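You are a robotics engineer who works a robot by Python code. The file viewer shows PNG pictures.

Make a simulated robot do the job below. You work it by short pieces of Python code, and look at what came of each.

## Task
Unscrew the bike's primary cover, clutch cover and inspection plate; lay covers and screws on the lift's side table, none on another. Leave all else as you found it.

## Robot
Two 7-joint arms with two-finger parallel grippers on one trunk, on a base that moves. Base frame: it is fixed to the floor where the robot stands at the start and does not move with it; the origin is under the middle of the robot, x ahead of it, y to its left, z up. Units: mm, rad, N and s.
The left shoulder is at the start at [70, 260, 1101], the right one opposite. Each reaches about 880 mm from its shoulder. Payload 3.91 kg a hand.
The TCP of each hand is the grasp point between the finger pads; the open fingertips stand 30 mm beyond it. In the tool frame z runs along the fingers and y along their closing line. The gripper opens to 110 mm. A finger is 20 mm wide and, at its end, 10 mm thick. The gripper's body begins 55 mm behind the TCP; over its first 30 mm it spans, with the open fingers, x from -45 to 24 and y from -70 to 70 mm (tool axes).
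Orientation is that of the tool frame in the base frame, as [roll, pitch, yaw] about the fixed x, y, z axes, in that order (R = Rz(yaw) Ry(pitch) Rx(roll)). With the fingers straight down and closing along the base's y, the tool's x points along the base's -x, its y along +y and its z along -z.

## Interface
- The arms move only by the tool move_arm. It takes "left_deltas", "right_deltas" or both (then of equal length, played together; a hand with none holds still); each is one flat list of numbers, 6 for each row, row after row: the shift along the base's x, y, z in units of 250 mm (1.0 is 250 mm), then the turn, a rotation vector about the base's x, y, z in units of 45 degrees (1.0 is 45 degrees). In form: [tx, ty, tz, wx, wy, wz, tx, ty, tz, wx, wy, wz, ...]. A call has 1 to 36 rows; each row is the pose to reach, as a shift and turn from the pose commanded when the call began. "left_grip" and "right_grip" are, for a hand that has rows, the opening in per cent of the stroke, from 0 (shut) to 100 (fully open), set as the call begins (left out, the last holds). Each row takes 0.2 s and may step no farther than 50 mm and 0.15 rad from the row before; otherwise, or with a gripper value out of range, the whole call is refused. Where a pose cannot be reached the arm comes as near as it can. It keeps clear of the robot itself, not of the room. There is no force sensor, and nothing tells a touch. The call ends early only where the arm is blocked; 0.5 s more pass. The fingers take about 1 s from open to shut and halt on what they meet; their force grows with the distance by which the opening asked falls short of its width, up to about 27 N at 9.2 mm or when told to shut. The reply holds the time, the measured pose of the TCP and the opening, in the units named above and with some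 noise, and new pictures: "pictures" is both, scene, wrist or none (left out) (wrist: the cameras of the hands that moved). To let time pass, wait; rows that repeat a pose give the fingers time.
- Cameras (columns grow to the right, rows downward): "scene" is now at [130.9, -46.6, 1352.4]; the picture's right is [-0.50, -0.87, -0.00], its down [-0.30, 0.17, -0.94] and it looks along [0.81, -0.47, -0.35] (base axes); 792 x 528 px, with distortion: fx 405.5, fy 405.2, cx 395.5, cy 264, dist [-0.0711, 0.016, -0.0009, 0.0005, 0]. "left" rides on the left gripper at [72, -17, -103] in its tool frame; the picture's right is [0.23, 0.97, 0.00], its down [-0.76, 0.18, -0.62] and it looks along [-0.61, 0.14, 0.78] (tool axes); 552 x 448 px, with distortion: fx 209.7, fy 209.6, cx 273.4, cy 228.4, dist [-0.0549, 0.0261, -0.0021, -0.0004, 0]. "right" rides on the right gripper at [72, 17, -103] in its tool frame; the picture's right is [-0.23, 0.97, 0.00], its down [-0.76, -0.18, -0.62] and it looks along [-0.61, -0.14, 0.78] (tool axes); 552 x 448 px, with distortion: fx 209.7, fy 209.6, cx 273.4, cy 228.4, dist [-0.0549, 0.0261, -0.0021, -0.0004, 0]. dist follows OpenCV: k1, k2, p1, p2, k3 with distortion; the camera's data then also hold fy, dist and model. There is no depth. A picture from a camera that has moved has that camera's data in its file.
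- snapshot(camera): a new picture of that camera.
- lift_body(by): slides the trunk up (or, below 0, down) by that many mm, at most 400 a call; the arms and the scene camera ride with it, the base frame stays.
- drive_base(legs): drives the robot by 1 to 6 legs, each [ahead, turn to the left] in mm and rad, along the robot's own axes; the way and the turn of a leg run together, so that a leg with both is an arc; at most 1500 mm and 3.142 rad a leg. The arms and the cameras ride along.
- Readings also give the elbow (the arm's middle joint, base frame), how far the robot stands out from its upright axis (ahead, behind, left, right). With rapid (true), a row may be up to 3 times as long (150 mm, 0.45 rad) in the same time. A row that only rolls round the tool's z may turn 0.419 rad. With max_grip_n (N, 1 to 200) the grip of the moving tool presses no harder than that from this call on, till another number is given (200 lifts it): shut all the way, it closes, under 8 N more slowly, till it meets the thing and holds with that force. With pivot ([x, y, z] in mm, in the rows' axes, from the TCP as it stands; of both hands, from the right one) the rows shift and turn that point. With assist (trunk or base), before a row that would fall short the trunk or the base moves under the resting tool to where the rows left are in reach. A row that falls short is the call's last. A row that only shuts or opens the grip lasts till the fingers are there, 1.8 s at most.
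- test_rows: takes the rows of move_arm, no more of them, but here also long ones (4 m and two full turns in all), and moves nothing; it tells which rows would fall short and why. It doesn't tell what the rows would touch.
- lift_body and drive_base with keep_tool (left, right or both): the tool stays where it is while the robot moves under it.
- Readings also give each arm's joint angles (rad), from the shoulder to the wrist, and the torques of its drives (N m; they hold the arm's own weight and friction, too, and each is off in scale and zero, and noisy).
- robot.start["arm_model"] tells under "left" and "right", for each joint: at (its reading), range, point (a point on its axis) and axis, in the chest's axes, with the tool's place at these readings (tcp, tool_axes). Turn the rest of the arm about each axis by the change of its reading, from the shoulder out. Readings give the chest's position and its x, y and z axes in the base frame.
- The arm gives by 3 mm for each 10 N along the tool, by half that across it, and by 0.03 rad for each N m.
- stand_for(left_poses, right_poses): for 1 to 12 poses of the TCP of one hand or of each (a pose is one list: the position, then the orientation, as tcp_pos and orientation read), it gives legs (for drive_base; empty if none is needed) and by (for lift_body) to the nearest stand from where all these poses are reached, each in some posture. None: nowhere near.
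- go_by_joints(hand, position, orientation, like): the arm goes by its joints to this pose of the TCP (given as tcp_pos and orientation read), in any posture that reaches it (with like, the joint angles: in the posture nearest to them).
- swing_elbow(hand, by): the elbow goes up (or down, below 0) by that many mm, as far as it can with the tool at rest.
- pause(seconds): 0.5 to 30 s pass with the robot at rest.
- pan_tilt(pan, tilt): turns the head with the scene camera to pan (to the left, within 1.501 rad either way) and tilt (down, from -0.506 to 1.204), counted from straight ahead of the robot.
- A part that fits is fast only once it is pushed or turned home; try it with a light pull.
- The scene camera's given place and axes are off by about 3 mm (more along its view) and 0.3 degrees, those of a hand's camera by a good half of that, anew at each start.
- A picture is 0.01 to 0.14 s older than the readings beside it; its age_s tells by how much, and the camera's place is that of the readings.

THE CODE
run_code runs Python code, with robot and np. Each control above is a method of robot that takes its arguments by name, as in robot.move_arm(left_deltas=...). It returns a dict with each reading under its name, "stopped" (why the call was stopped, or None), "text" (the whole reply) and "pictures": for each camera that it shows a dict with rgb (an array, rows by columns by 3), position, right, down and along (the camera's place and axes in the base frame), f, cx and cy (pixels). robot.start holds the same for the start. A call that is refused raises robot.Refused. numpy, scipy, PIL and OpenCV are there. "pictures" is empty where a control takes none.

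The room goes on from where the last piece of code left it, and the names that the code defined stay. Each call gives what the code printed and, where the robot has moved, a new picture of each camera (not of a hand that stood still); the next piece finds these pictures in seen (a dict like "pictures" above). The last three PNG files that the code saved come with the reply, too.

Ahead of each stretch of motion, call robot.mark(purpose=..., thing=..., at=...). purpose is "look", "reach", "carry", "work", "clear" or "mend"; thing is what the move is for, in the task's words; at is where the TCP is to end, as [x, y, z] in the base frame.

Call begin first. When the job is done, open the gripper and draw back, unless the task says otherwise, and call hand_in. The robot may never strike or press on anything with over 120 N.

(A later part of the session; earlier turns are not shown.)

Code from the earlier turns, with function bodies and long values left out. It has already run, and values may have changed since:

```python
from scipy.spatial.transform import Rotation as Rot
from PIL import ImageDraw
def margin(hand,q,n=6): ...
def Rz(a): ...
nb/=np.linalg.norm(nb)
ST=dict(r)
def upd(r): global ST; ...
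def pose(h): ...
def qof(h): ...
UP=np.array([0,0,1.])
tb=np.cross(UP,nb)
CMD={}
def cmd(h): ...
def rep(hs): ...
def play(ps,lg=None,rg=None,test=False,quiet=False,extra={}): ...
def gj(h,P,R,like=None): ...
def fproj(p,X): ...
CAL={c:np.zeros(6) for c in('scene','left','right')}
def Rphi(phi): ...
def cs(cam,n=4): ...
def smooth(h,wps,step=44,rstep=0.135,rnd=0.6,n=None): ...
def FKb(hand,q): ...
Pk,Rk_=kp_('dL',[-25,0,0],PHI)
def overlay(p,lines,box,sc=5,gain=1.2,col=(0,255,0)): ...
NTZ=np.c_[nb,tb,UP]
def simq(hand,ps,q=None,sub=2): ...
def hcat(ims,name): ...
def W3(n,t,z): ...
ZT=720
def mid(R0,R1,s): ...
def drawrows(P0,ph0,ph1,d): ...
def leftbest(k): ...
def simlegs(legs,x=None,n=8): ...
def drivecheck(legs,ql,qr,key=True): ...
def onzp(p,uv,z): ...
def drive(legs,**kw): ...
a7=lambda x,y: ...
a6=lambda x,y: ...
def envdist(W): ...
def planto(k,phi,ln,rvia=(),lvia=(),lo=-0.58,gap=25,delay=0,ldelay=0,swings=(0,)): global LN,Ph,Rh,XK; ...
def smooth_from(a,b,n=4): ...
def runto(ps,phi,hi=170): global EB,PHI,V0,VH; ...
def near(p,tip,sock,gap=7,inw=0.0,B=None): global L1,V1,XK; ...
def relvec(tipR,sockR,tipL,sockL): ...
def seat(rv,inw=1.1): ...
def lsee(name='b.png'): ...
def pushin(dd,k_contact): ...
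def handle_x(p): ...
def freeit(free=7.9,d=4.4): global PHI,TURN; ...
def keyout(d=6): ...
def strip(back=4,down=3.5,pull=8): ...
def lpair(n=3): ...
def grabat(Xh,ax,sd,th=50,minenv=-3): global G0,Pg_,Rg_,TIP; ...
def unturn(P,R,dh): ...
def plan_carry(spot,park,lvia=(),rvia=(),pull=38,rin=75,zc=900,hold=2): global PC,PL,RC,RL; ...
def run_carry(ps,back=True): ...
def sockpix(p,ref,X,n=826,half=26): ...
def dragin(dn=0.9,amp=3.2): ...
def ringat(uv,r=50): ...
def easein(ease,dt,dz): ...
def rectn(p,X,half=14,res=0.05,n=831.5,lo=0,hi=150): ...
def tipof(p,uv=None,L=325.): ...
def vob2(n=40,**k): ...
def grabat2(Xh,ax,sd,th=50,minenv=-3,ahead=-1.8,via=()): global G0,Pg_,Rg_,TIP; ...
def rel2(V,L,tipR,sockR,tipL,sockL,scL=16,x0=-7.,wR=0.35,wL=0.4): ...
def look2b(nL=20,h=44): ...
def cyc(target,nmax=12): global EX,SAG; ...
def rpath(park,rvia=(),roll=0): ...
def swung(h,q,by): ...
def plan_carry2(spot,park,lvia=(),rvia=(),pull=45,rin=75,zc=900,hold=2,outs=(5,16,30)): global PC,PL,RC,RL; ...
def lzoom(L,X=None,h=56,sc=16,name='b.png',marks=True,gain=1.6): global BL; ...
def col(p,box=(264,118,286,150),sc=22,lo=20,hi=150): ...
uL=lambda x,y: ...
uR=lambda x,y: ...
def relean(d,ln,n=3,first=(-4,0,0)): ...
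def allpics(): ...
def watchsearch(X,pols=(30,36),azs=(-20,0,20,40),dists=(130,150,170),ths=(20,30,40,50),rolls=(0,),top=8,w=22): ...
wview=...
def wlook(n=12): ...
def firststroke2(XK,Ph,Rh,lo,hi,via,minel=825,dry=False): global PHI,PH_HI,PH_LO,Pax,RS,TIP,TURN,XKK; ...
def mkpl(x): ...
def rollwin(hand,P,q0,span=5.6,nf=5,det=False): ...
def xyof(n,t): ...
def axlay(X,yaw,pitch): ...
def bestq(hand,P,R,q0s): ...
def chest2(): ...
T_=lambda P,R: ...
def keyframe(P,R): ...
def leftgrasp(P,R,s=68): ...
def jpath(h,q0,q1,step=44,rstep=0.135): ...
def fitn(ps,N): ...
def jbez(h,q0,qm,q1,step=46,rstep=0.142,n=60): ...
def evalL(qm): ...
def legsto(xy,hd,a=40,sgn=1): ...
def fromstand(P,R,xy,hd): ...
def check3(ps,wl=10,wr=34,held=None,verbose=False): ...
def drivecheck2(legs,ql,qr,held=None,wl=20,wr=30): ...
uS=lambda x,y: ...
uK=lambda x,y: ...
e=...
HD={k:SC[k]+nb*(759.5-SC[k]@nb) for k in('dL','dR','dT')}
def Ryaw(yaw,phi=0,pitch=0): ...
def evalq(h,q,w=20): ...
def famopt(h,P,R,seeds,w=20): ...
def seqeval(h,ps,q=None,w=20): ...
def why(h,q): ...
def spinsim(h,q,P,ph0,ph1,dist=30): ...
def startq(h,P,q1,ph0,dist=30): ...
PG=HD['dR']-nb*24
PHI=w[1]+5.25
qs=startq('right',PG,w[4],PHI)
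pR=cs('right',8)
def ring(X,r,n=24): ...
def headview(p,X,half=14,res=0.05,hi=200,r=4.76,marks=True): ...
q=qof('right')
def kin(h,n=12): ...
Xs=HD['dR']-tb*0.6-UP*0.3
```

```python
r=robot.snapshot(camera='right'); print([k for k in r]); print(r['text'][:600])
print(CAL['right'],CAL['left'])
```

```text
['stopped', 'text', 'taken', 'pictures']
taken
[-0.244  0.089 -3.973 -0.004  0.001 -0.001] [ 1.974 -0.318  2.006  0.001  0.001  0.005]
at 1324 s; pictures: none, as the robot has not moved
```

```python
pR=cs('right',8); I0=headview(pR,Xs)
CMD['right']=(pose('right')[0],Rphi(PHI)); P0=cmd('right')[0]; PG=Xs-nb*24
robot.mark(purpose='reach',thing='clutch cover screw (rear)',at=[float(v) for v in PG])
r=play({'right':[(PG+(P0-PG)*s,Rphi(PHI)) for s in(0.55,0.15,0)]},rg=19)
pR=cs('right',8); pL=cs('left',6)
def fingerl(P,R,w): return [P+np.array([[10,s*w/2,-10],[10,s*w/2,30],[-10,s*w/2,30],[-10,s*w/2,-10]])@R.T for s in(-1,1)]
P,R=pose('right')
c=fproj(pL,Xs)[0].astype(int)
hcat([I0,overlay(pR,fingerl(P,Rphi(PHI),ST['right_gripper_width']),(235,160,315,240),7),overlay(pL,[],(c[0]-35,c[1]-35,c[0]+35,c[1]+35),8)],'a.png')
```

```text
right t 1325.8 pos [ 806.1 -686.8  974. ] err [ 0.3 -1.  -1.4] rot err [-0.001  0.002  0.   ] w 18.9 q [ 0.86  0.4  -0.82  1.6  -0.1  -0.43  2.57]
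at 1326 s; pictures: scene, right, a.png
```

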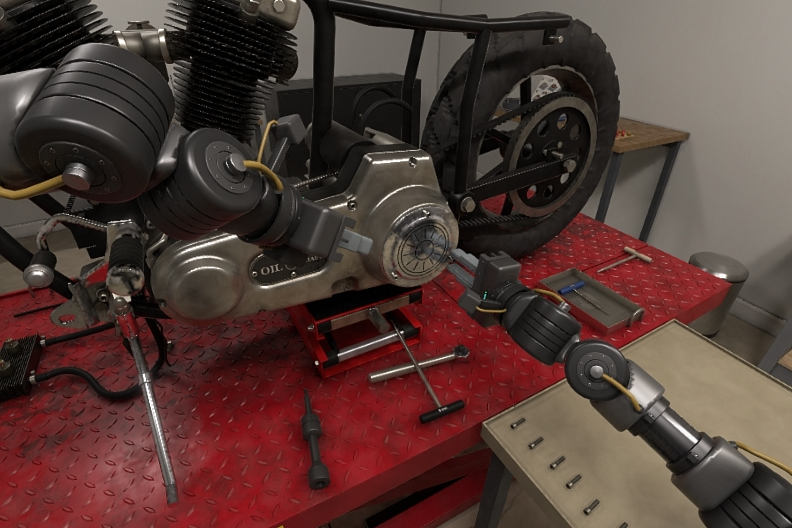

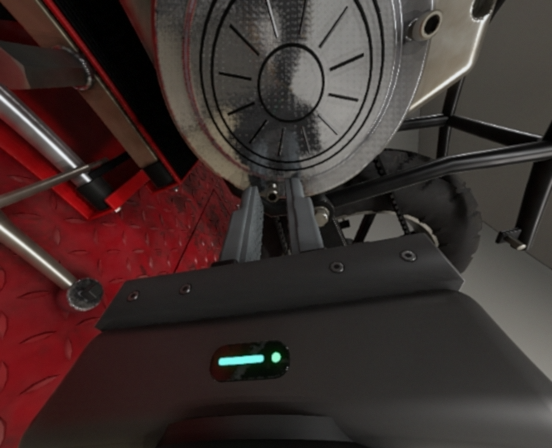

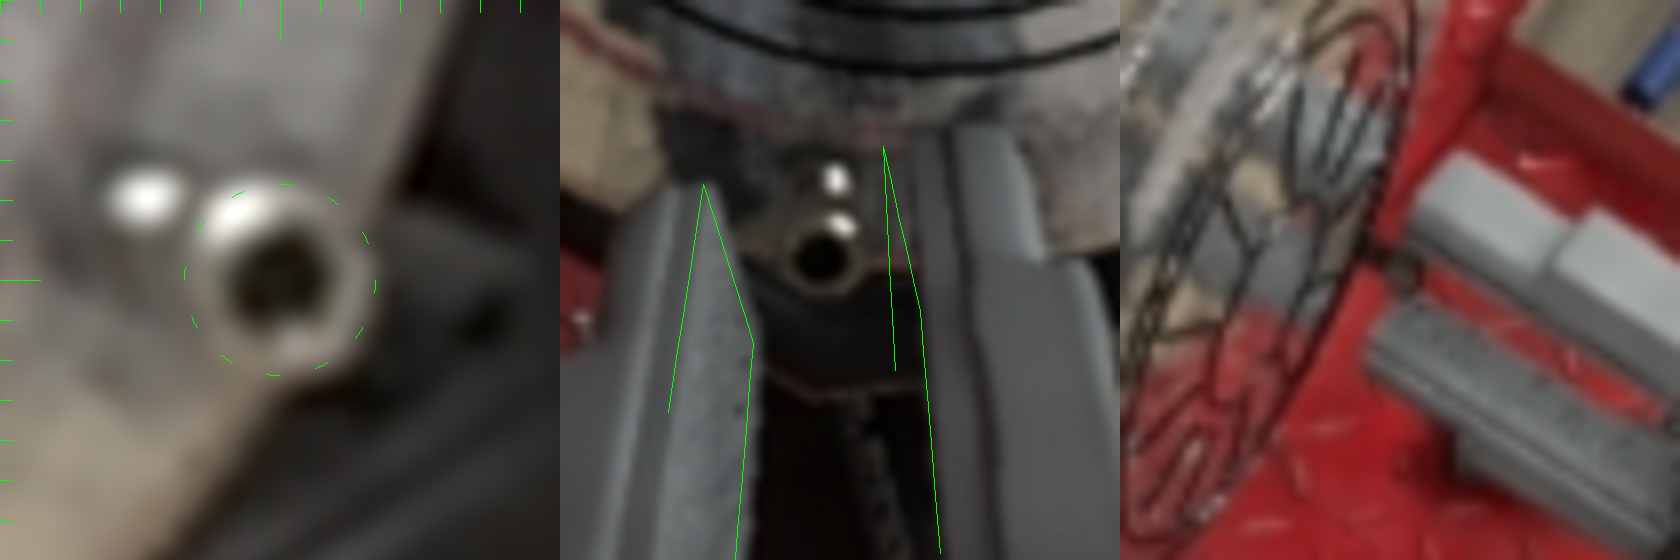

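```python
pR=cs('right',30); raw=pR['raw']
Rt_=Rot.from_rotvec([-0.001,0.002,0]).as_matrix()@Rphi(PHI)
Rcr=np.c_[raw['right'],raw['down'],raw['along']]; U,_,Vt=np.linalg.svd(Rcr); Rcr=U@Vt
RCT={'right':Rt_.T@Rcr}; print(RCT['right'].T.round(4))
M=np.diag([1,-1,1.]); RCT['left']=M@RCT['right']@np.diag([-1,1,1.]); print(RCT['left'].T.round(3))
CT={'right':np.array([72,17,-103.]),'left':np.array([72,-17,-103.])}
def toolof(p):
    raw=p['raw']; h=p['cam']; Rcr=np.c_[raw['right'],raw['down'],raw['along']]; U,_,Vt=np.linalg.svd(Rcr); R=U@Vt@RCT[h].T; return np.array(raw['position'])-R@CT[h],R
Pt,Rt2=toolof(pR); print('avg TCP - cmd',((Pt-cmd('right')[0])@NTZ).round(2))
ax=Pt+Rt2[:,2]*24
hcat([headview(pR,Xs),headview(pR,ax),overlay(pR,fingerl(Pt,Rt2,ST['right_gripper_width'])+[ring(ax,4.76)],(235,160,315,240),7)],'a.png'); print((ax@NTZ).round(1),(Xs@NTZ).round(1))
```

```text
[[-0.226  0.974  0.001]
 [-0.763 -0.176 -0.622]
 [-0.605 -0.142  0.783]]
[[ 0.226  0.974 -0.001]
 [-0.763  0.176 -0.622]
 [-0.605  0.142  0.783]]
avg TCP - cmd [-0.71 -0.27  0.99]
[ 758.8 -761.   976.4] [ 759.5 -760.7  975.4]
at 1326 s; pictures: a.png
```

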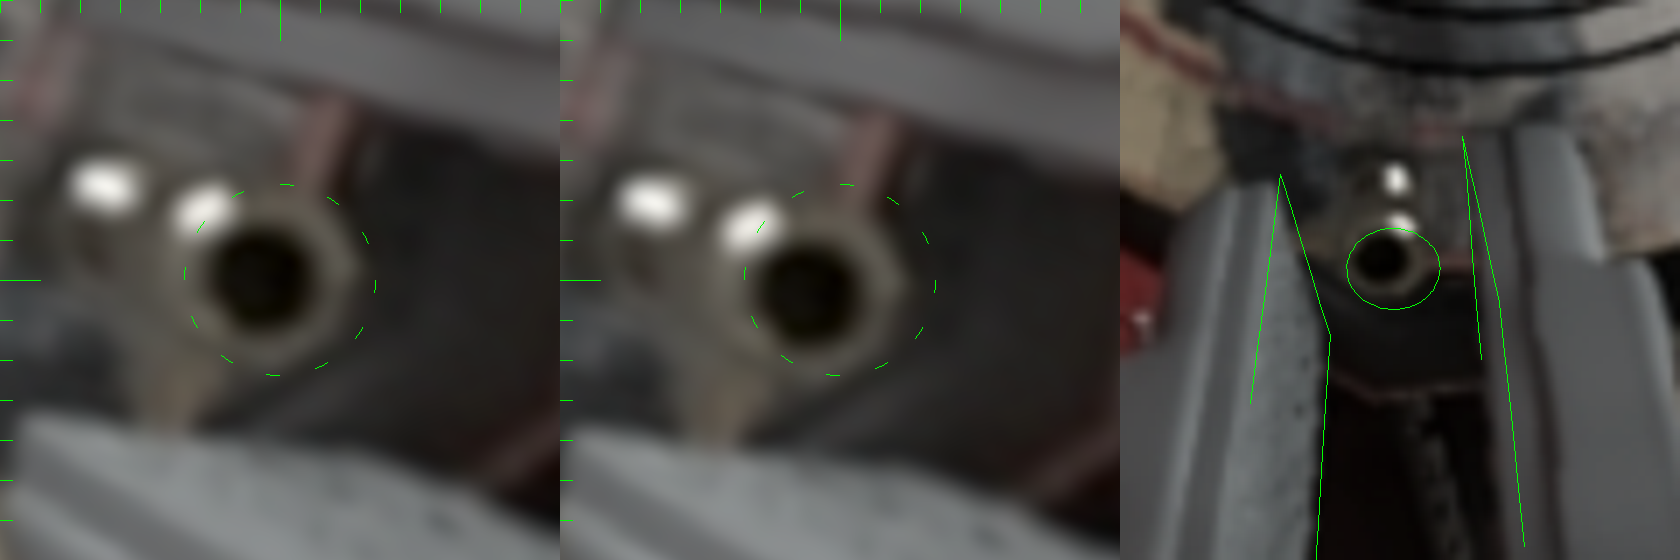

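```python
P0=cmd('right')[0]; PG=P0+tb*1.0-UP*0.7+nb*0.5
robot.mark(purpose='work',thing='clutch cover screw (rear)',at=[float(v) for v in PG])
r=play({'right':[(PG,Rphi(PHI))]*3},rg=0,extra={'max_grip_n':25})
pR0=cs('right',6)
if 5<ST['right_gripper_width']<11:
    rows=drawrows(PG,PHI,PHI-5.0,0.8); Q=simq('right',rows); print(min(margin('right',q,7) for q in Q))
    rows+=[(PG-nb*1.7,Rphi(PHI-5.0)),(PG-nb*2.6,Rphi(PHI-5.0))]
    r=play({'right':rows}); PHI-=5.0
pR=cs('right',6); pL=cs('left',8)
hcat([overlay(pR0,[],(235,160,315,240),7),overlay(pR,[],(235,160,315,240),7),overlay(pL,[],(c[0]-35,c[1]-35,c[0]+35,c[1]+35),8)],'a.png')
```

```text
right t 1326.5 pos [ 805.4 -687.5  974.3] err [-0.8 -2.8 -0.4] rot err [-0.001  0.002 -0.002] w 8.2 q [ 0.85  0.4  -0.82  1.6  -0.09 -0.43  2.56]
0.2877033217587548
right t 1329.6 pos [ 803.8 -687.8  974.1] err [ 0.1 -2.8 -0.6] rot err [-0.001  0.004  0.003] w 8.2 q [ 1.58  0.48 -2.14  1.58  0.55 -0.55 -1.71]
at 1330 s; pictures: scene, right, a.png
```

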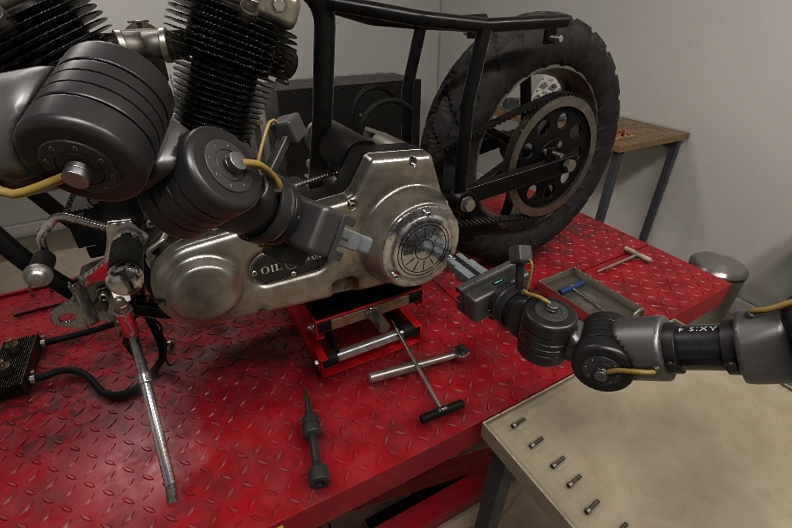

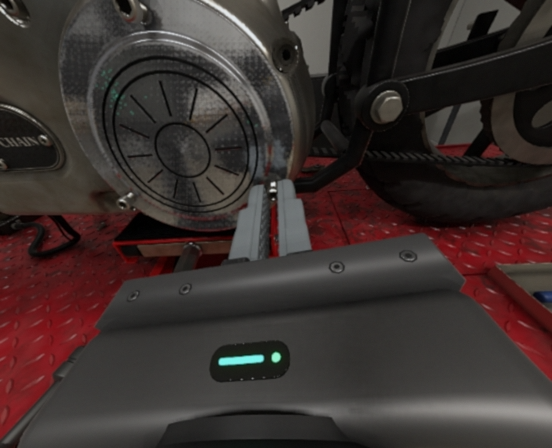

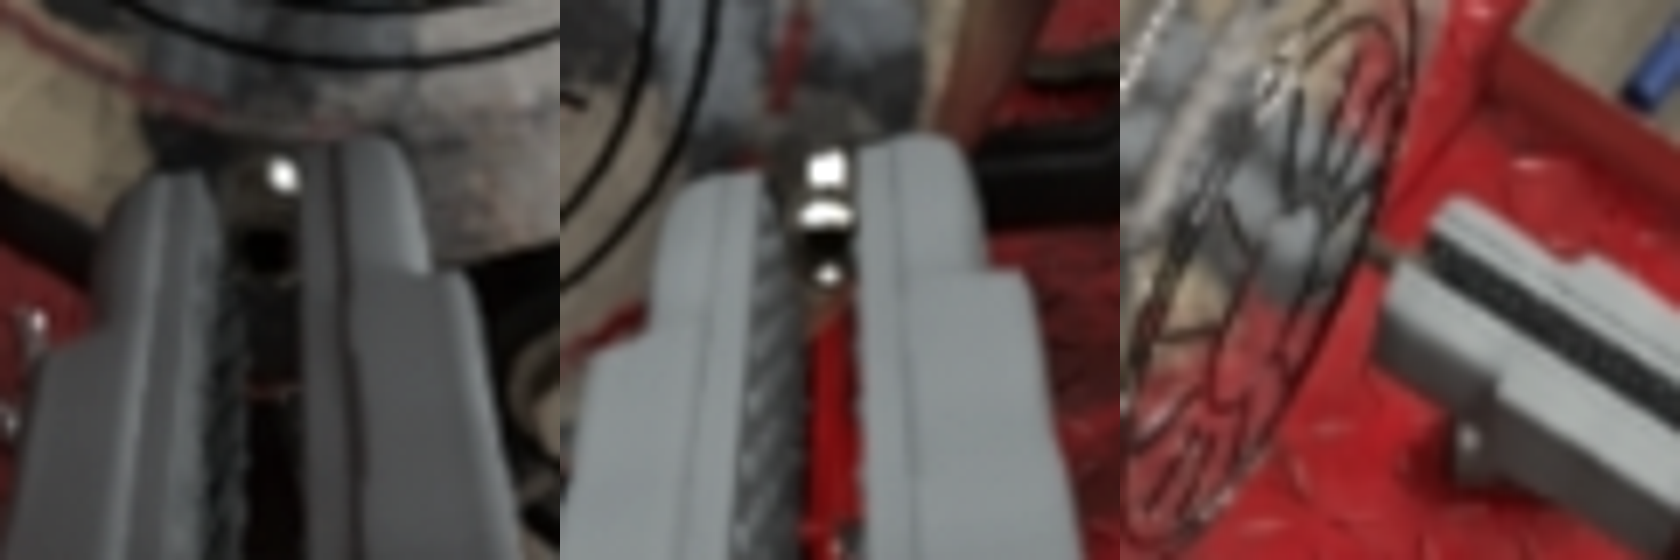

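```python
def off(h,n=20):
    p=cs(h,n); Pt,Rt=toolof(p); d=((Pt-cmd(h)[0])@NTZ).round(2); print(h,'avg TCP',(Pt@NTZ).round(1),'- cmd',d); return p,d
p1,d1=off('right')
P0=cmd('right')[0]
r=play({'right':[(P0-nb*1.5,Rphi(PHI)),(P0-nb*3,Rphi(PHI))]})
p2,d2=off('right'); pL2=cs('left',8)
hcat([overlay(p2,[],(235,160,315,240),7),overlay(pL,[],(c[0]-25,c[1]-25,c[0]+25,c[1]+25),11),overlay(pL2,[],(c[0]-25,c[1]-25,c[0]+25,c[1]+25),11)],'a.png')
```

```text
right avg TCP [ 732.9 -760.3  974.1] - cmd [-0.52 -0.63 -0.63]
right t 1330.2 pos [ 799.3 -687.5  972.9] err [-1.4 -2.2 -1.8] rot err [0.003 0.004 0.001] w 8.2 q [ 1.58  0.49 -2.14  1.59  0.56 -0.55 -1.72]
right avg TCP [ 729.6 -761.3  974.3] - cmd [-0.8  -1.63 -0.44]
at 1330 s; pictures: scene, right, a.png
```

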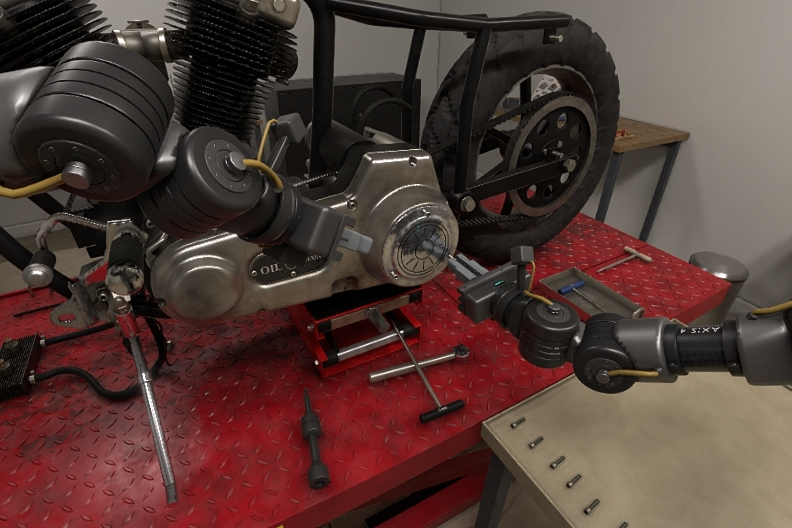

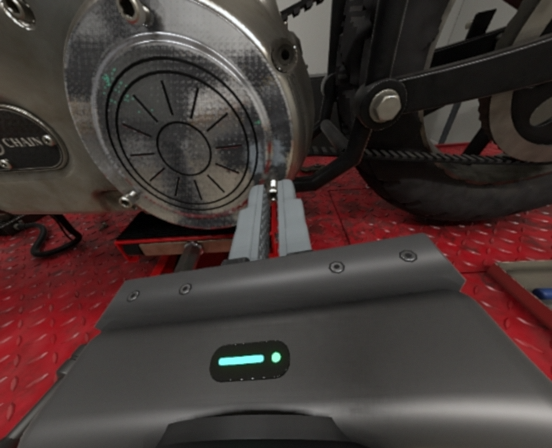

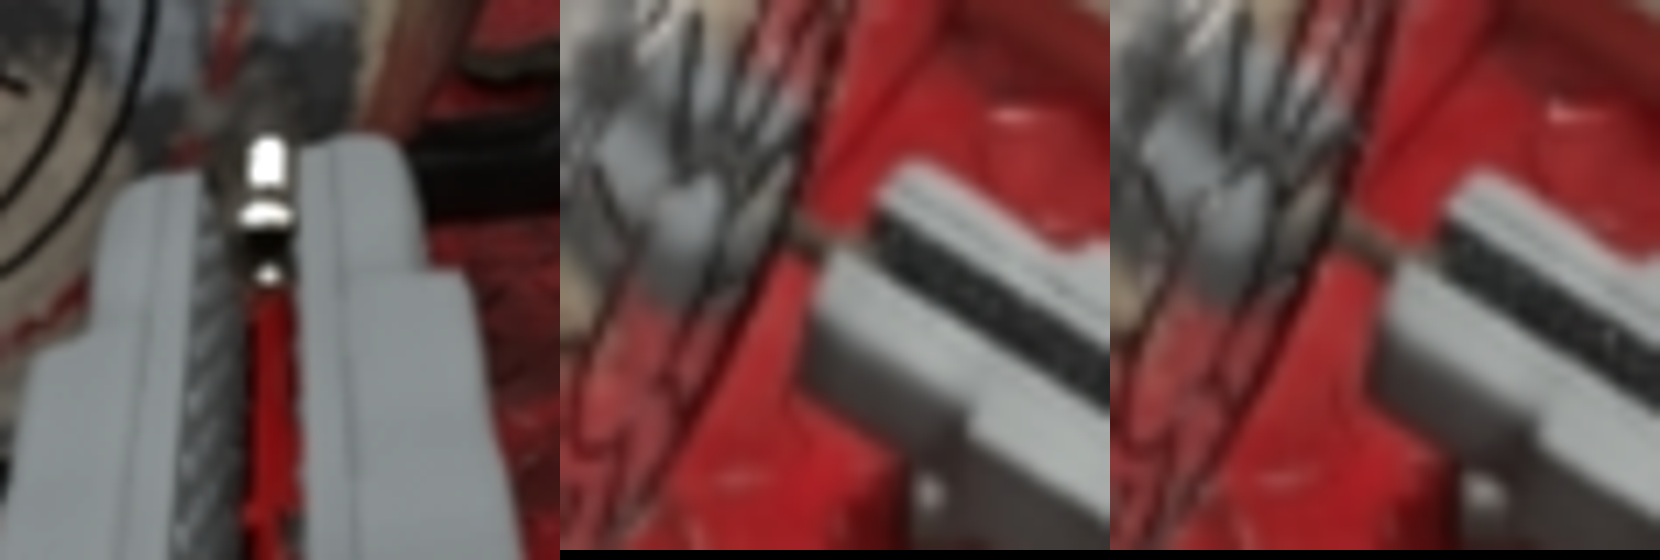

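```python
def rightcheck(ps,w=10,skip=0):
    return check3(ps,wl=24,wr=w)
def planlay(spot,yaws=(-0.4,-0.6,-0.8),pitches=(36,42,48),back=28,zt=9.5):
    P,R=cmd('right'); best=[]
    for yaw in yaws:
        for pt in pitches:
            PL,RL=axlay(W3(*spot,ZT+zt+(10*np.cos(np.radians(pt))-7.5)),yaw,np.radians(pt))
            rows=[(P-nb*8,R)]+smooth('right',[(P-nb*back,R),(P-nb*90-tb*25,mid(R,RL,0.15)),(PL+UP*75-RL[:,2]*10,RL),(PL+UP*16,RL)],rnd=0.9)
            Q=simq('right',rows+[(PL,RL)]); E=np.array([evalq('right',x) for x in Q]); m=E.min(0)
            best.append((min(m[0],m[1]/100,m[2]/100),yaw,pt,m.round(2),len(rows),Q[-1].round(2),rows,PL,RL))
    best.sort(key=lambda b:-b[0])
    for b in best[:4]: print(b[:6])
    return best
B=planlay((560,-1035))
for sp in[(430,-1035),(385,-1035),(560,-1095)]: print(sp); _=planlay(sp,yaws=(-0.5,-0.8,-1.1),pitches=(38,48))
```

```text
(np.float64(0.40567184736860673), -0.8, 48, array([  0.41, 102.06,  96.06]), 14, array([ 1.51,  0.66, -2.07,  1.33, -0.64, -0.55, -0.61]))
(np.float64(0.40186750476684363), -0.8, 42, array([ 0.4 , 86.51, 80.51]), 14, array([ 1.46,  0.69, -2.03,  1.39, -0.55, -0.7 , -0.68]))
(np.float64(0.3982624683351794), -0.8, 36, array([ 0.4 , 69.26, 63.26]), 13, array([ 1.39,  0.72, -2.  ,  1.43, -0.4 , -0.84, -0.8 ]))
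(np.float64(0.37301255343063744), -0.6, 36, array([ 0.37, 69.25, 63.25]), 13, array([ 1.47,  0.77, -2.19,  1.46, -0.15, -0.66, -0.97]))
(430, -1035)
(np.float64(0.29437753836102276), -0.8, 38, array([ 0.29, 75.18, 69.18]), 14, array([ 1.53,  1.  , -2.27,  1.79, -0.21, -0.91, -0.85]))
(np.float64(0.2809967916876883), -0.8, 48, array([  0.28, 102.06,  96.06]), 14, array([ 1.64,  0.95, -2.28,  1.73, -0.5 , -0.7 , -0.64]))
(np.float64(0.2456000230497044), -1.1, 48, array([  0.25, 102.08,  96.08]), 16, array([ 1.47,  0.87, -1.95,  1.66, -0.98, -0.83, -0.21]))
(np.float64(0.15689963535269413), -0.5, 48, array([  0.16, 102.04,  96.04]), 14, array([ 1.69,  1.04, -2.41,  1.71, -0.21, -0.47, -1.05]))
(385, -1035)
(np.float64(0.2792239867781279), -1.1, 48, array([  0.28, 102.09,  96.09]), 16, array([ 1.53,  0.96, -2.07,  1.78, -0.92, -0.86, -0.19]))
(np.float64(0.1963918056800691), -0.8, 48, array([  0.2 , 102.06,  96.06]), 15, array([ 1.68,  1.06, -2.37,  1.83, -0.42, -0.73, -0.71]))
(np.float64(0.1932179091364583), -0.8, 38, array([ 0.19, 75.18, 69.18]), 15, array([ 1.56,  1.1 , -2.37,  1.88, -0.06, -0.92, -0.97]))
(np.float64(0.10306961643106893), -0.5, 48, array([  0.1 , 102.04,  96.04]), 15, array([ 1.72,  1.15, -2.46,  1.79, -0.17, -0.48, -1.14]))
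(560, -1095)
(np.float64(0.41315869621402657), -1.1, 48, array([  0.41, 102.05,  96.05]), 16, array([ 1.39,  0.55, -1.82,  0.95, -0.82, -0.57, -0.59]))
(np.float64(0.41002690923269647), -1.1, 38, array([ 0.41, 75.18, 69.18]), 15, array([ 1.26,  0.62, -1.64,  1.09, -0.66, -0.88, -0.76]))
(np.float64(0.40430433314660696), -0.8, 48, array([  0.4 , 102.05,  96.05]), 14, array([ 1.5 ,  0.65, -2.1 ,  1.11, -0.55, -0.38, -0.74]))
(np.float64(0.39706415497418357), -0.8, 38, array([ 0.4 , 75.18, 69.18]), 14, array([ 1.43,  0.71, -2.06,  1.22, -0.36, -0.61, -0.83]))
at 1330 s; pictures: none, as the robot has not moved
```

```python
b=[x for x in B if x[1]==-0.8 and x[2]==36][0]; rows,PL,RL=b[6:9]
rows=rows+[(PL+UP*6,RL),(PL+UP*1.5,RL),(PL,RL)]
c_=check3({'right':rows},wl=24,wr=9); print((PL+RL@[-10,0,30])[2])
robot.mark(purpose='carry',thing='clutch cover screw (rear) to the side table',at=[float(v) for v in PL])
r=play({'right':rows})
p,d=off('right',8); pS=cs('scene',4)
u=fproj(pS,PL+RL[:,2]*35)[0].astype(int); print(u)
hcat([overlay(p,[],(215,120,335,240),6),overlay(pS,[],(u[0]-45,u[1]-45,u[0]+45,u[1]+45),8)],'a.png')
```

```text
rows 16 {'arms': 171.0, 'envL': 89.0, 'envR': -6.0, 'forearms': 69.0, 'furn': 63.0, 'mgL': 0.42, 'mgR': 0.4} qL [ 2.03  0.6  -1.54  2.08 -1.05 -0.28 -0.65] qR [ 1.39  0.72 -2.    1.43 -0.4  -0.84 -0.8 ]
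722.0000000000001
right t 1333.7 pos [ 640.5 -960.6  747.8] err [-0.4 -2.2  0.1] rot err [-0.002 -0.002 -0.002] w 8.2 q [ 1.35  0.75 -1.91  1.44 -0.39 -0.86 -0.87]
right avg TCP [  542.9 -1016.1   748.2] - cmd [-1.99 -0.04  0.43]
[610 372]
at 1334 s; pictures: scene, right, a.png
```

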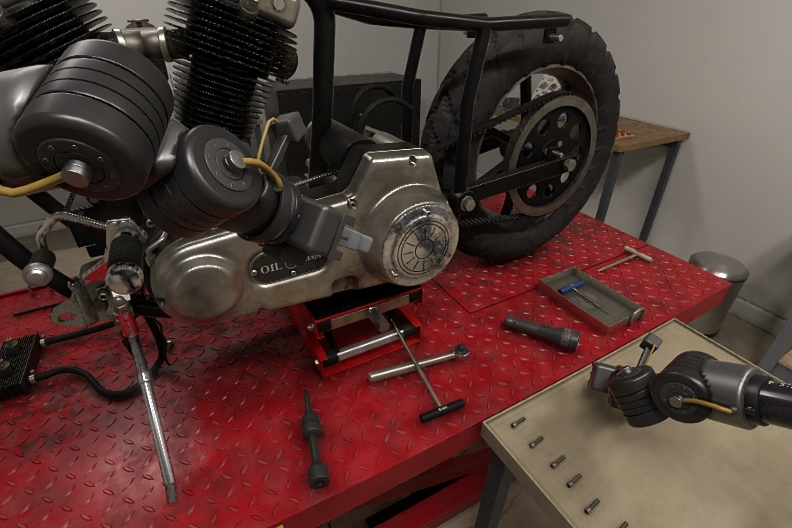

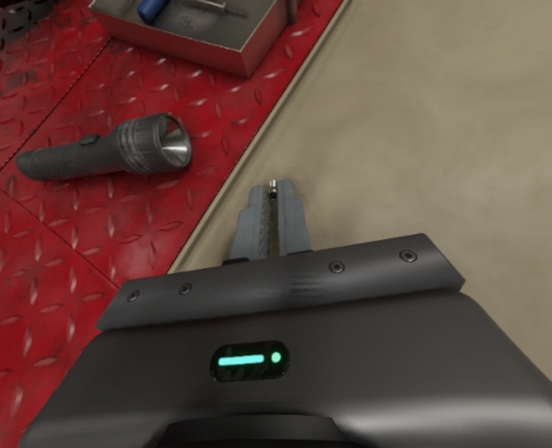

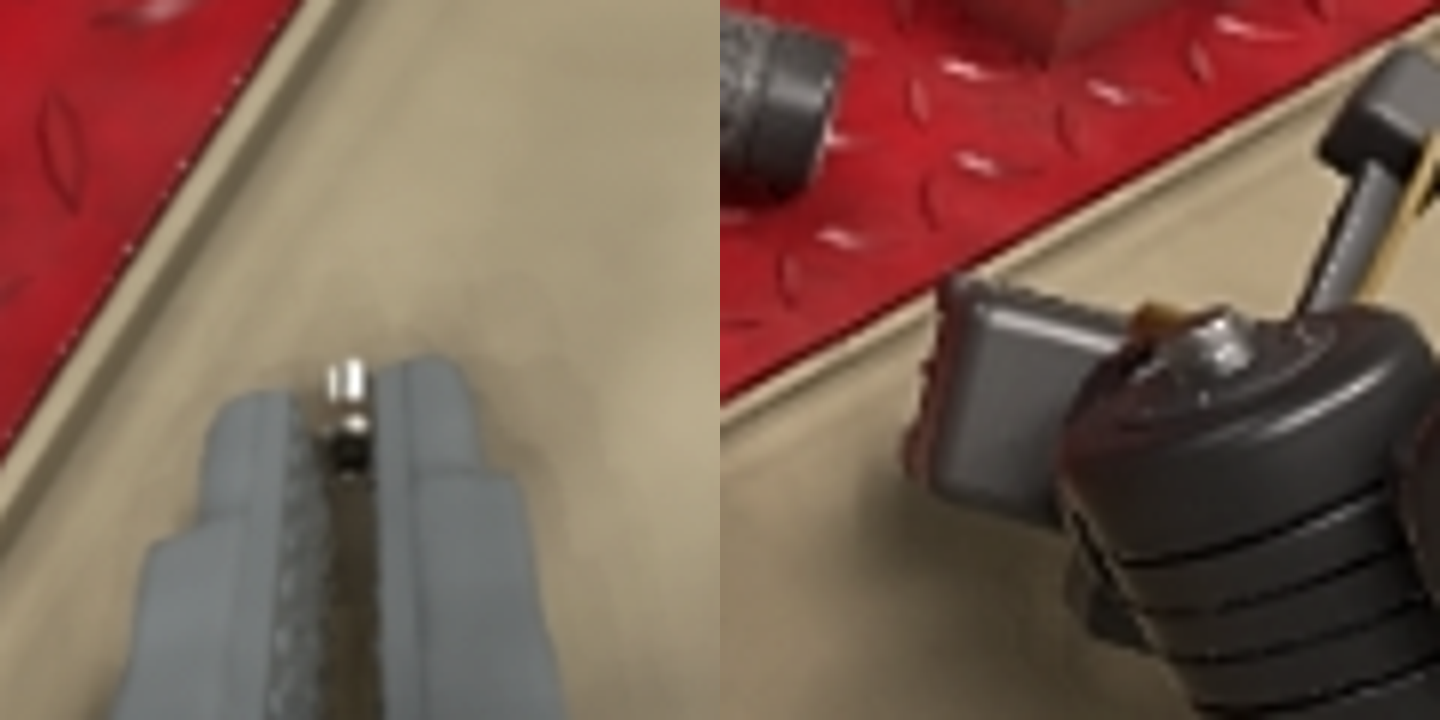

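```python
def planback(X,phis=(3.8,4.2,4.6,4.9),span=4.6,dist=30,rstep=0.26,depth=24,lift=45):
    P,R=cmd('right'); PG=X-nb*depth; out=[]
    for ph in phis:
        Pa=P+UP*lift-R[:,2]*12; Pb=PG-nb*dist
        # orientation: swing of the tool axis and roll run together
        N=int(np.ceil(max((ph+0.3)/rstep,np.linalg.norm(Pb-Pa)/40*1.25))); Rn=Rphi(0)
        rows=[(P+(Pa-P)*s,R) for s in(0.25,0.7)]
        Pm=Pb-nb*90+(Pa-Pb)@tb*0.35*tb
        for i in range(1,N+1):
            u=i/N; s=u-0.5*np.sin(2*np.pi*u)/(2*np.pi)*0.8
            Pq=(1-s)**3*Pa+3*s*(1-s)**2*(Pa+UP*130)+3*s*s*(1-s)*(Pb-nb*90)+s**3*Pb
            sr=np.clip((u-0.08)/0.92,0,1); sr=sr-0.35*np.sin(2*np.pi*sr)/(2*np.pi)
            rows.append((Pq,mid(R,Rn,min(1,s*1.15))@Rz(ph*sr)))
        Q=simq('right',rows,sub=3); E=np.array([evalq('right',x) for x in Q]).min(0)
        r2=[(PG-nb*dist*(1-s),Rphi(ph)) for s in(0.5,1)]+drawrows(PG,ph,ph-span,1.0); Q2=simq('right',r2,Q[-1]); E2=np.array([evalq('right',x) for x in Q2]).min(0)
        print(ph,len(rows),E.round(2),Q[-1].round(2),'spin',E2.round(2),Q2[-1].round(2)); out.append((ph,rows))
    return dict(out)
D=planback(HD['dL'])
```

```text
3.8 18 [ 0.43 82.33 76.33] [ 0.9   0.36 -1.16  1.85  0.26 -0.72  1.45] spin [ -0.07  99.54 101.54] [ 1.85  0.06 -2.64  1.7   0.79 -1.   -2.04]
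4.2 20 [ 0.43 80.69 76.33] [ 0.85  0.34 -1.08  1.85  0.22 -0.72  1.8 ] spin [ 0.02 84.46 86.46] [ 1.81  0.12 -2.54  1.7   0.77 -0.96 -1.74]
4.6 21 [ 0.43 65.76 67.76] [ 0.79  0.31 -0.99  1.85  0.17 -0.71  2.15] spin [ 0.12 69.85 71.85] [ 1.76  0.17 -2.45  1.7   0.74 -0.93 -1.43]
4.9 22 [ 0.43 54.93 56.93] [ 0.76  0.28 -0.93  1.85  0.13 -0.71  2.41] spin [ 0.19 59.28 61.28] [ 1.72  0.21 -2.38  1.7   0.72 -0.91 -1.19]
at 1334 s; pictures: none, as the robot has not moved
```

```python
PHI=4.75; rows=planback(HD['dL'],phis=(PHI,),span=4.5)[PHI]
c_=check3({'right':rows[2:]},wl=24,wr=20)
if c_[0]>20 and c_[2]>0:
    P,R=cmd('right')
    robot.mark(purpose='clear',thing='clutch cover screw (rear)',at=[float(v) for v in P+UP*45])
    play({'right':[(P-UP*1.2,R),(P-UP*1.4,R),(P-UP*1.4,R)]+rows[:2]},rg=19,quiet=True); pT=cs('right',3)
    robot.mark(purpose='reach',thing='clutch cover screw (front)',at=[float(v) for v in HD['dL']-nb*24])
    r=play({'right':rows[2:]+[rows[-1]]},extra={'rapid':True})
    p,d=off('right',10); Pt,Rt=toolof(p); ax=Pt+Rt[:,2]*(759.5-Pt@nb); print((ax@NTZ).round(1))
    hcat([overlay(pT,[],(215,120,335,240),4),headview(p,ax),overlay(p,[],(215,120,335,240),5)],'a.png')
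```

```text
4.75 22 [ 0.43 60.33 62.33] [ 0.78  0.29 -0.96  1.85  0.15 -0.71  2.28] spin [ 0.19 64.55 66.55] [ 1.72  0.21 -2.38  1.7   0.72 -0.91 -1.24]
rows 20 {'arms': 87.0, 'envL': 88.0, 'envR': 25.0, 'forearms': 69.0, 'furn': 63.0, 'mgL': 0.41, 'mgR': 0.43} qL [ 2.04  0.6  -1.54  2.08 -1.05 -0.27 -0.65] qR [ 0.78  0.29 -0.96  1.85  0.15 -0.71  2.28]
right t 1339.8 pos [ 765.1 -576.1  974.5] err [ 0.2 -1.2 -0.3] rot err [ 0.001 -0.003 -0.004] w 19.3 q [ 0.79  0.31 -0.99  1.84  0.18 -0.7   2.29]
right avg TCP [ 704.4 -647.   973.3] - cmd [-1.1  -0.66 -1.49]
[ 759.5 -647.3  973.6]
at 1340 s; pictures: scene, right, a.png
```

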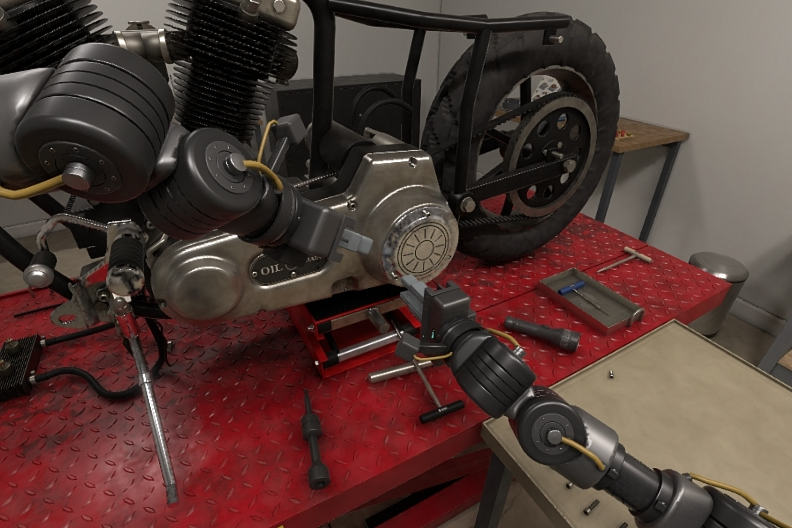

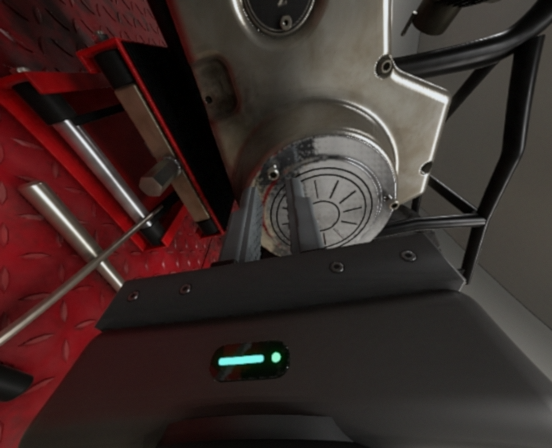

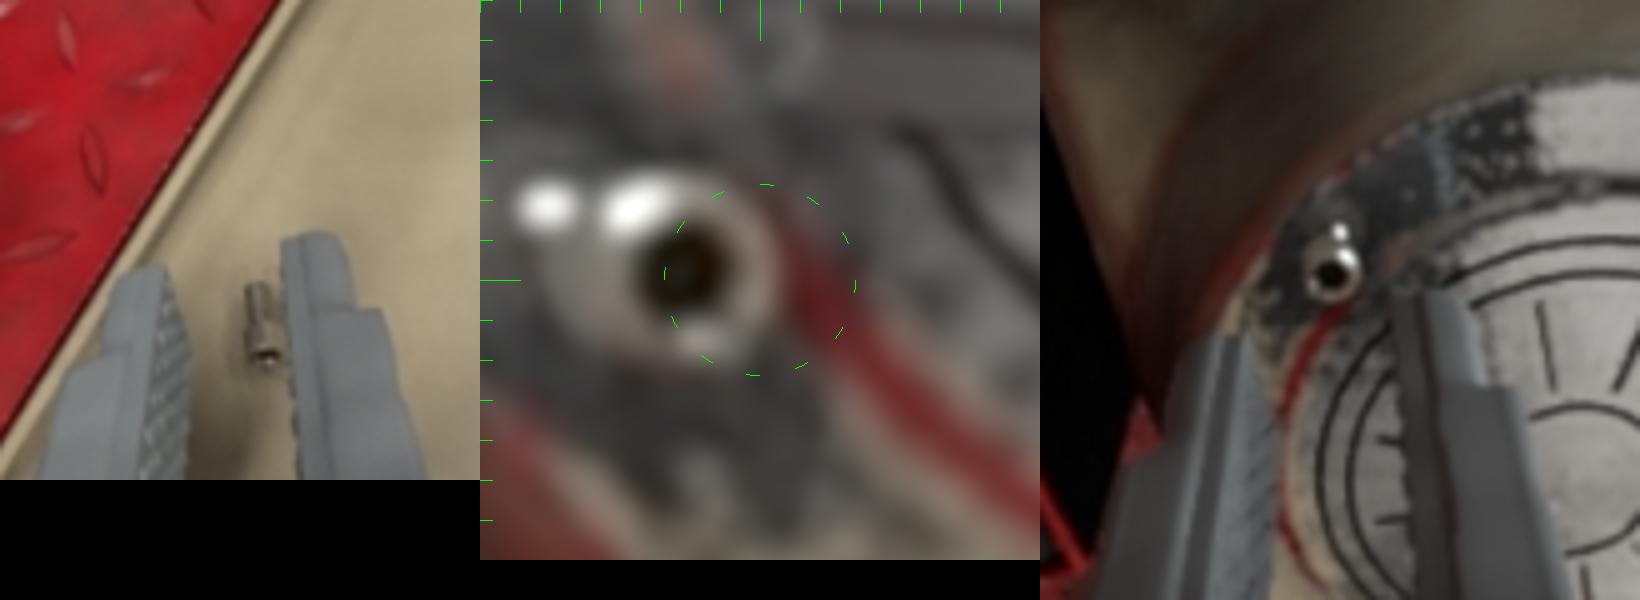

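```python
pL=cs('left',12); p=cs('right',12)
c=fproj(pL,HD['dL'])[0].astype(int); c2=fproj(pL,HD['dT'])[0].astype(int)
def screwl(X,L=14.2): return [ring(X,4.76),ring(X+nb*6.35,4.76),np.array([X+nb*6.35,X+nb*L]),ring(X+nb*L,3.2)]
hcat([overlay(pL,screwl(HD['dL']),(c[0]-18,c[1]-18,c[0]+18,c[1]+18),14),overlay(pL,[],(c[0]-18,c[1]-18,c[0]+18,c[1]+18),14),overlay(pL,screwl(HD['dT']),(c2[0]-18,c2[1]-18,c2[0]+18,c2[1]+18),14)],'a.png')
hcat([headview(p,HD['dL']),headview(p,HD['dT']),headview(p,HD['dR']+nb*14.2)],'b.png')
```

```text
at 1340 s; pictures: a.png, b.png
```

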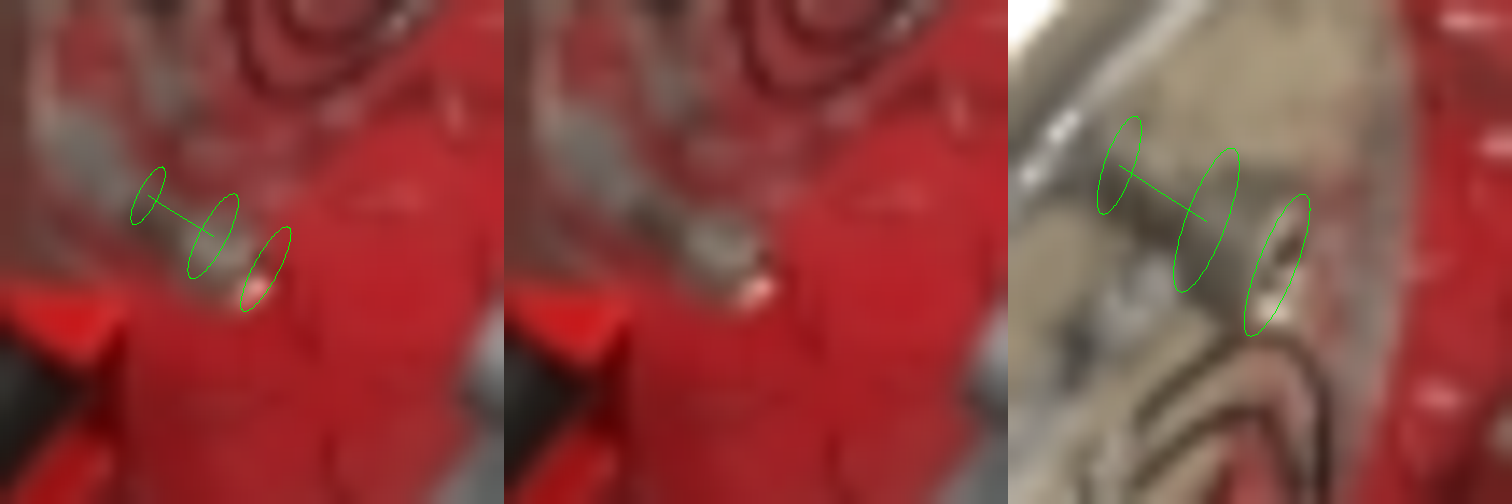

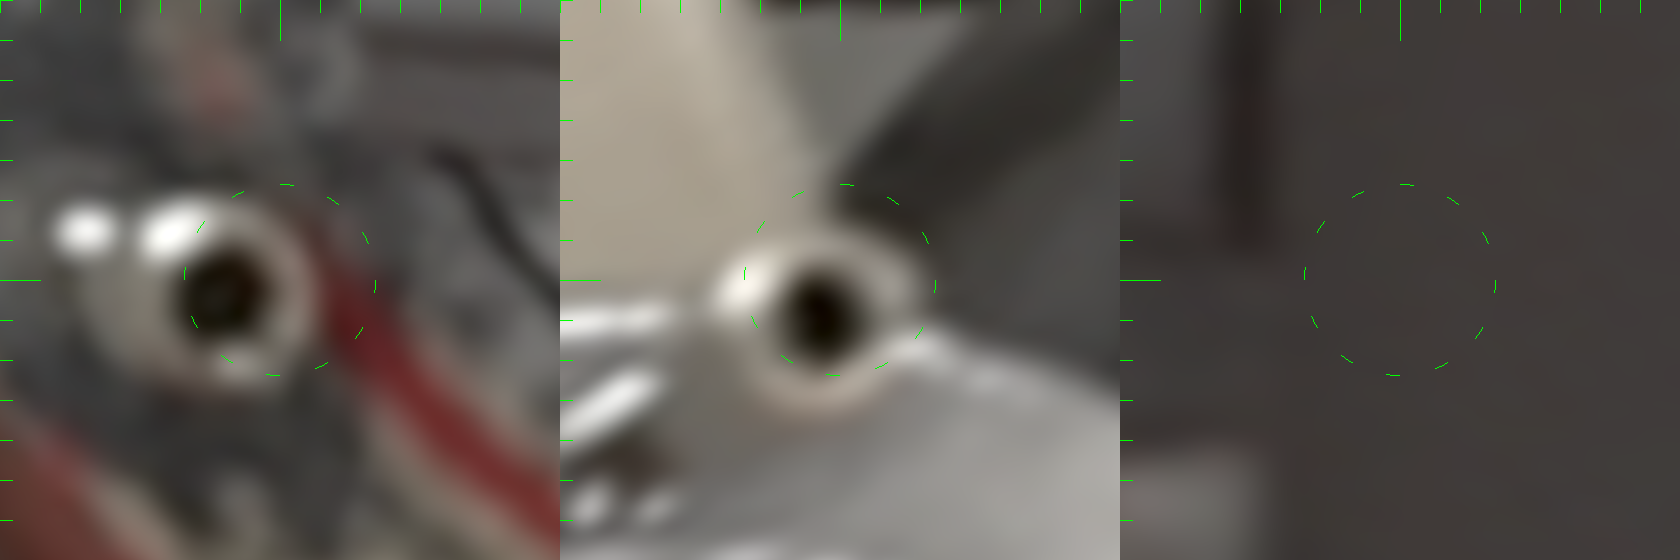

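```python
def goin(dt,dz,what,dist=31,w=None):
    global PG
    P0,R0=cmd('right'); PG=P0+nb*dist+tb*dt+UP*dz
    robot.mark(purpose='reach',thing=what,at=[float(v) for v in PG])
    r=play({'right':[(P0+nb*dist*s+(tb*dt+UP*dz)*k,R0) for s,k in((0.45,0.8),(0.85,1),(1,1))]},rg=w,quiet=True)
    p=cs('right',12); Pt,Rt=toolof(p); ax=Pt+Rt[:,2]*24; print((ax@NTZ).round(1)); return p,ax
p,ax=goin(3.2,0.6,'clutch cover screw (front)',dist=31.3); pL=cs('left',8)
hcat([headview(p,ax),overlay(p,[],(235,160,315,240),7),overlay(pL,[],(c[0]-25,c[1]-25,c[0]+25,c[1]+25),11)],'a.png')
```

```text
[ 760.4 -643.1  975.4]
at 1341 s; pictures: scene, right, a.png
```

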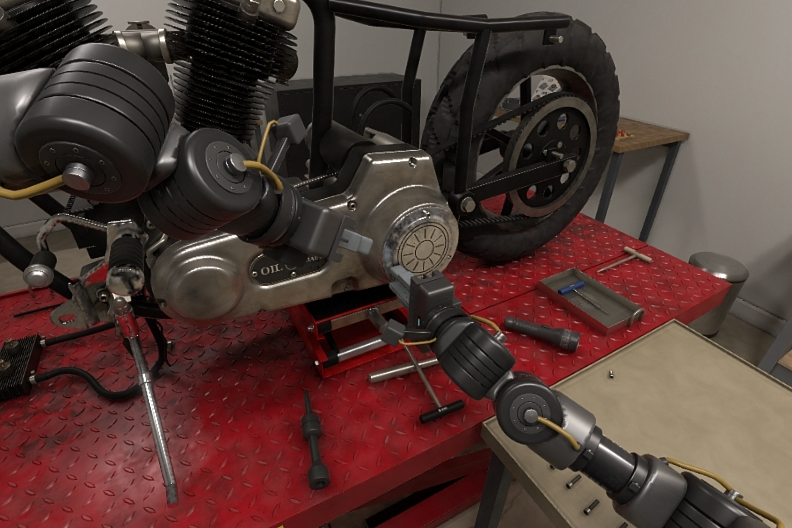

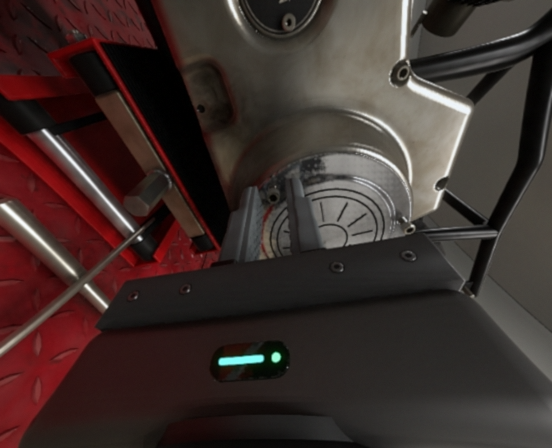

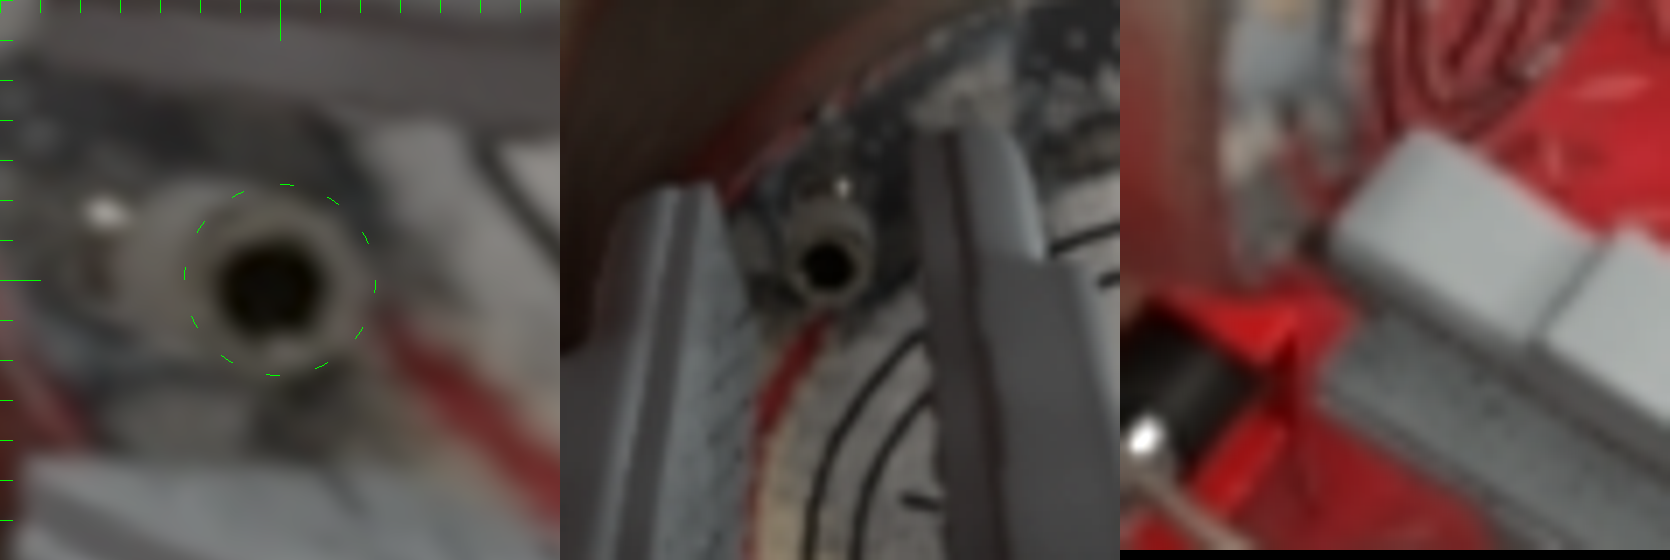

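```python
def spinout(what,span,dt=0,dz=0,dn=0,pull=4.0,force=25):
    global PHI,PG
    PG=cmd('right')[0]+tb*dt+UP*dz+nb*dn
    robot.mark(purpose='work',thing=what,at=[float(v) for v in PG])
    r=play({'right':[(PG,Rphi(PHI))]*3},rg=0,extra={'max_grip_n':force},quiet=True); w=ST['right_gripper_width']; print('w',w)
    pa,da=off('right',6)
    if not 5<w<11: return
    d=span/6.283*1.27; rows=drawrows(PG,PHI,PHI-span,d); Q=simq('right',rows); m=min(margin('right',q,7) for q in Q); print('mg',round(m,2))
    if m<0.04: return
    if pull: rows+=[(PG-nb*(d+pull*s),Rphi(PHI-span)) for s in(0.45,1)]
    r=play({'right':rows}); PHI-=span
    pb,db=off('right',8); return pa,pb
pa,pb=spinout('clutch cover screw (front)',4.5,dt=0.3,dz=-0.3); pL2=cs('left',8)
hcat([overlay(pa,[],(235,160,315,240),7),overlay(pb,[],(235,160,315,240),7),overlay(pL2,[],(c[0]-25,c[1]-25,c[0]+25,c[1]+25),11)],'a.png')
```

```text
w 8.4
right avg TCP [ 736.7 -643.3  975.1] - cmd [-0.08 -0.38  0.03]
mg 0.15
right t 1345.2 pos [ 794.4 -570.3  973.5] err [ 3.6 -1.5 -1.6] rot err [-0.005 -0.004 -0.004] w 8.4 q [ 1.58  0.29 -2.16  1.7   0.67 -0.85 -1.44]
right avg TCP [ 734.  -644.6  973.9] - cmd [ 2.06 -1.73 -1.18]
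at 1345 s; pictures: scene, right, a.png
```

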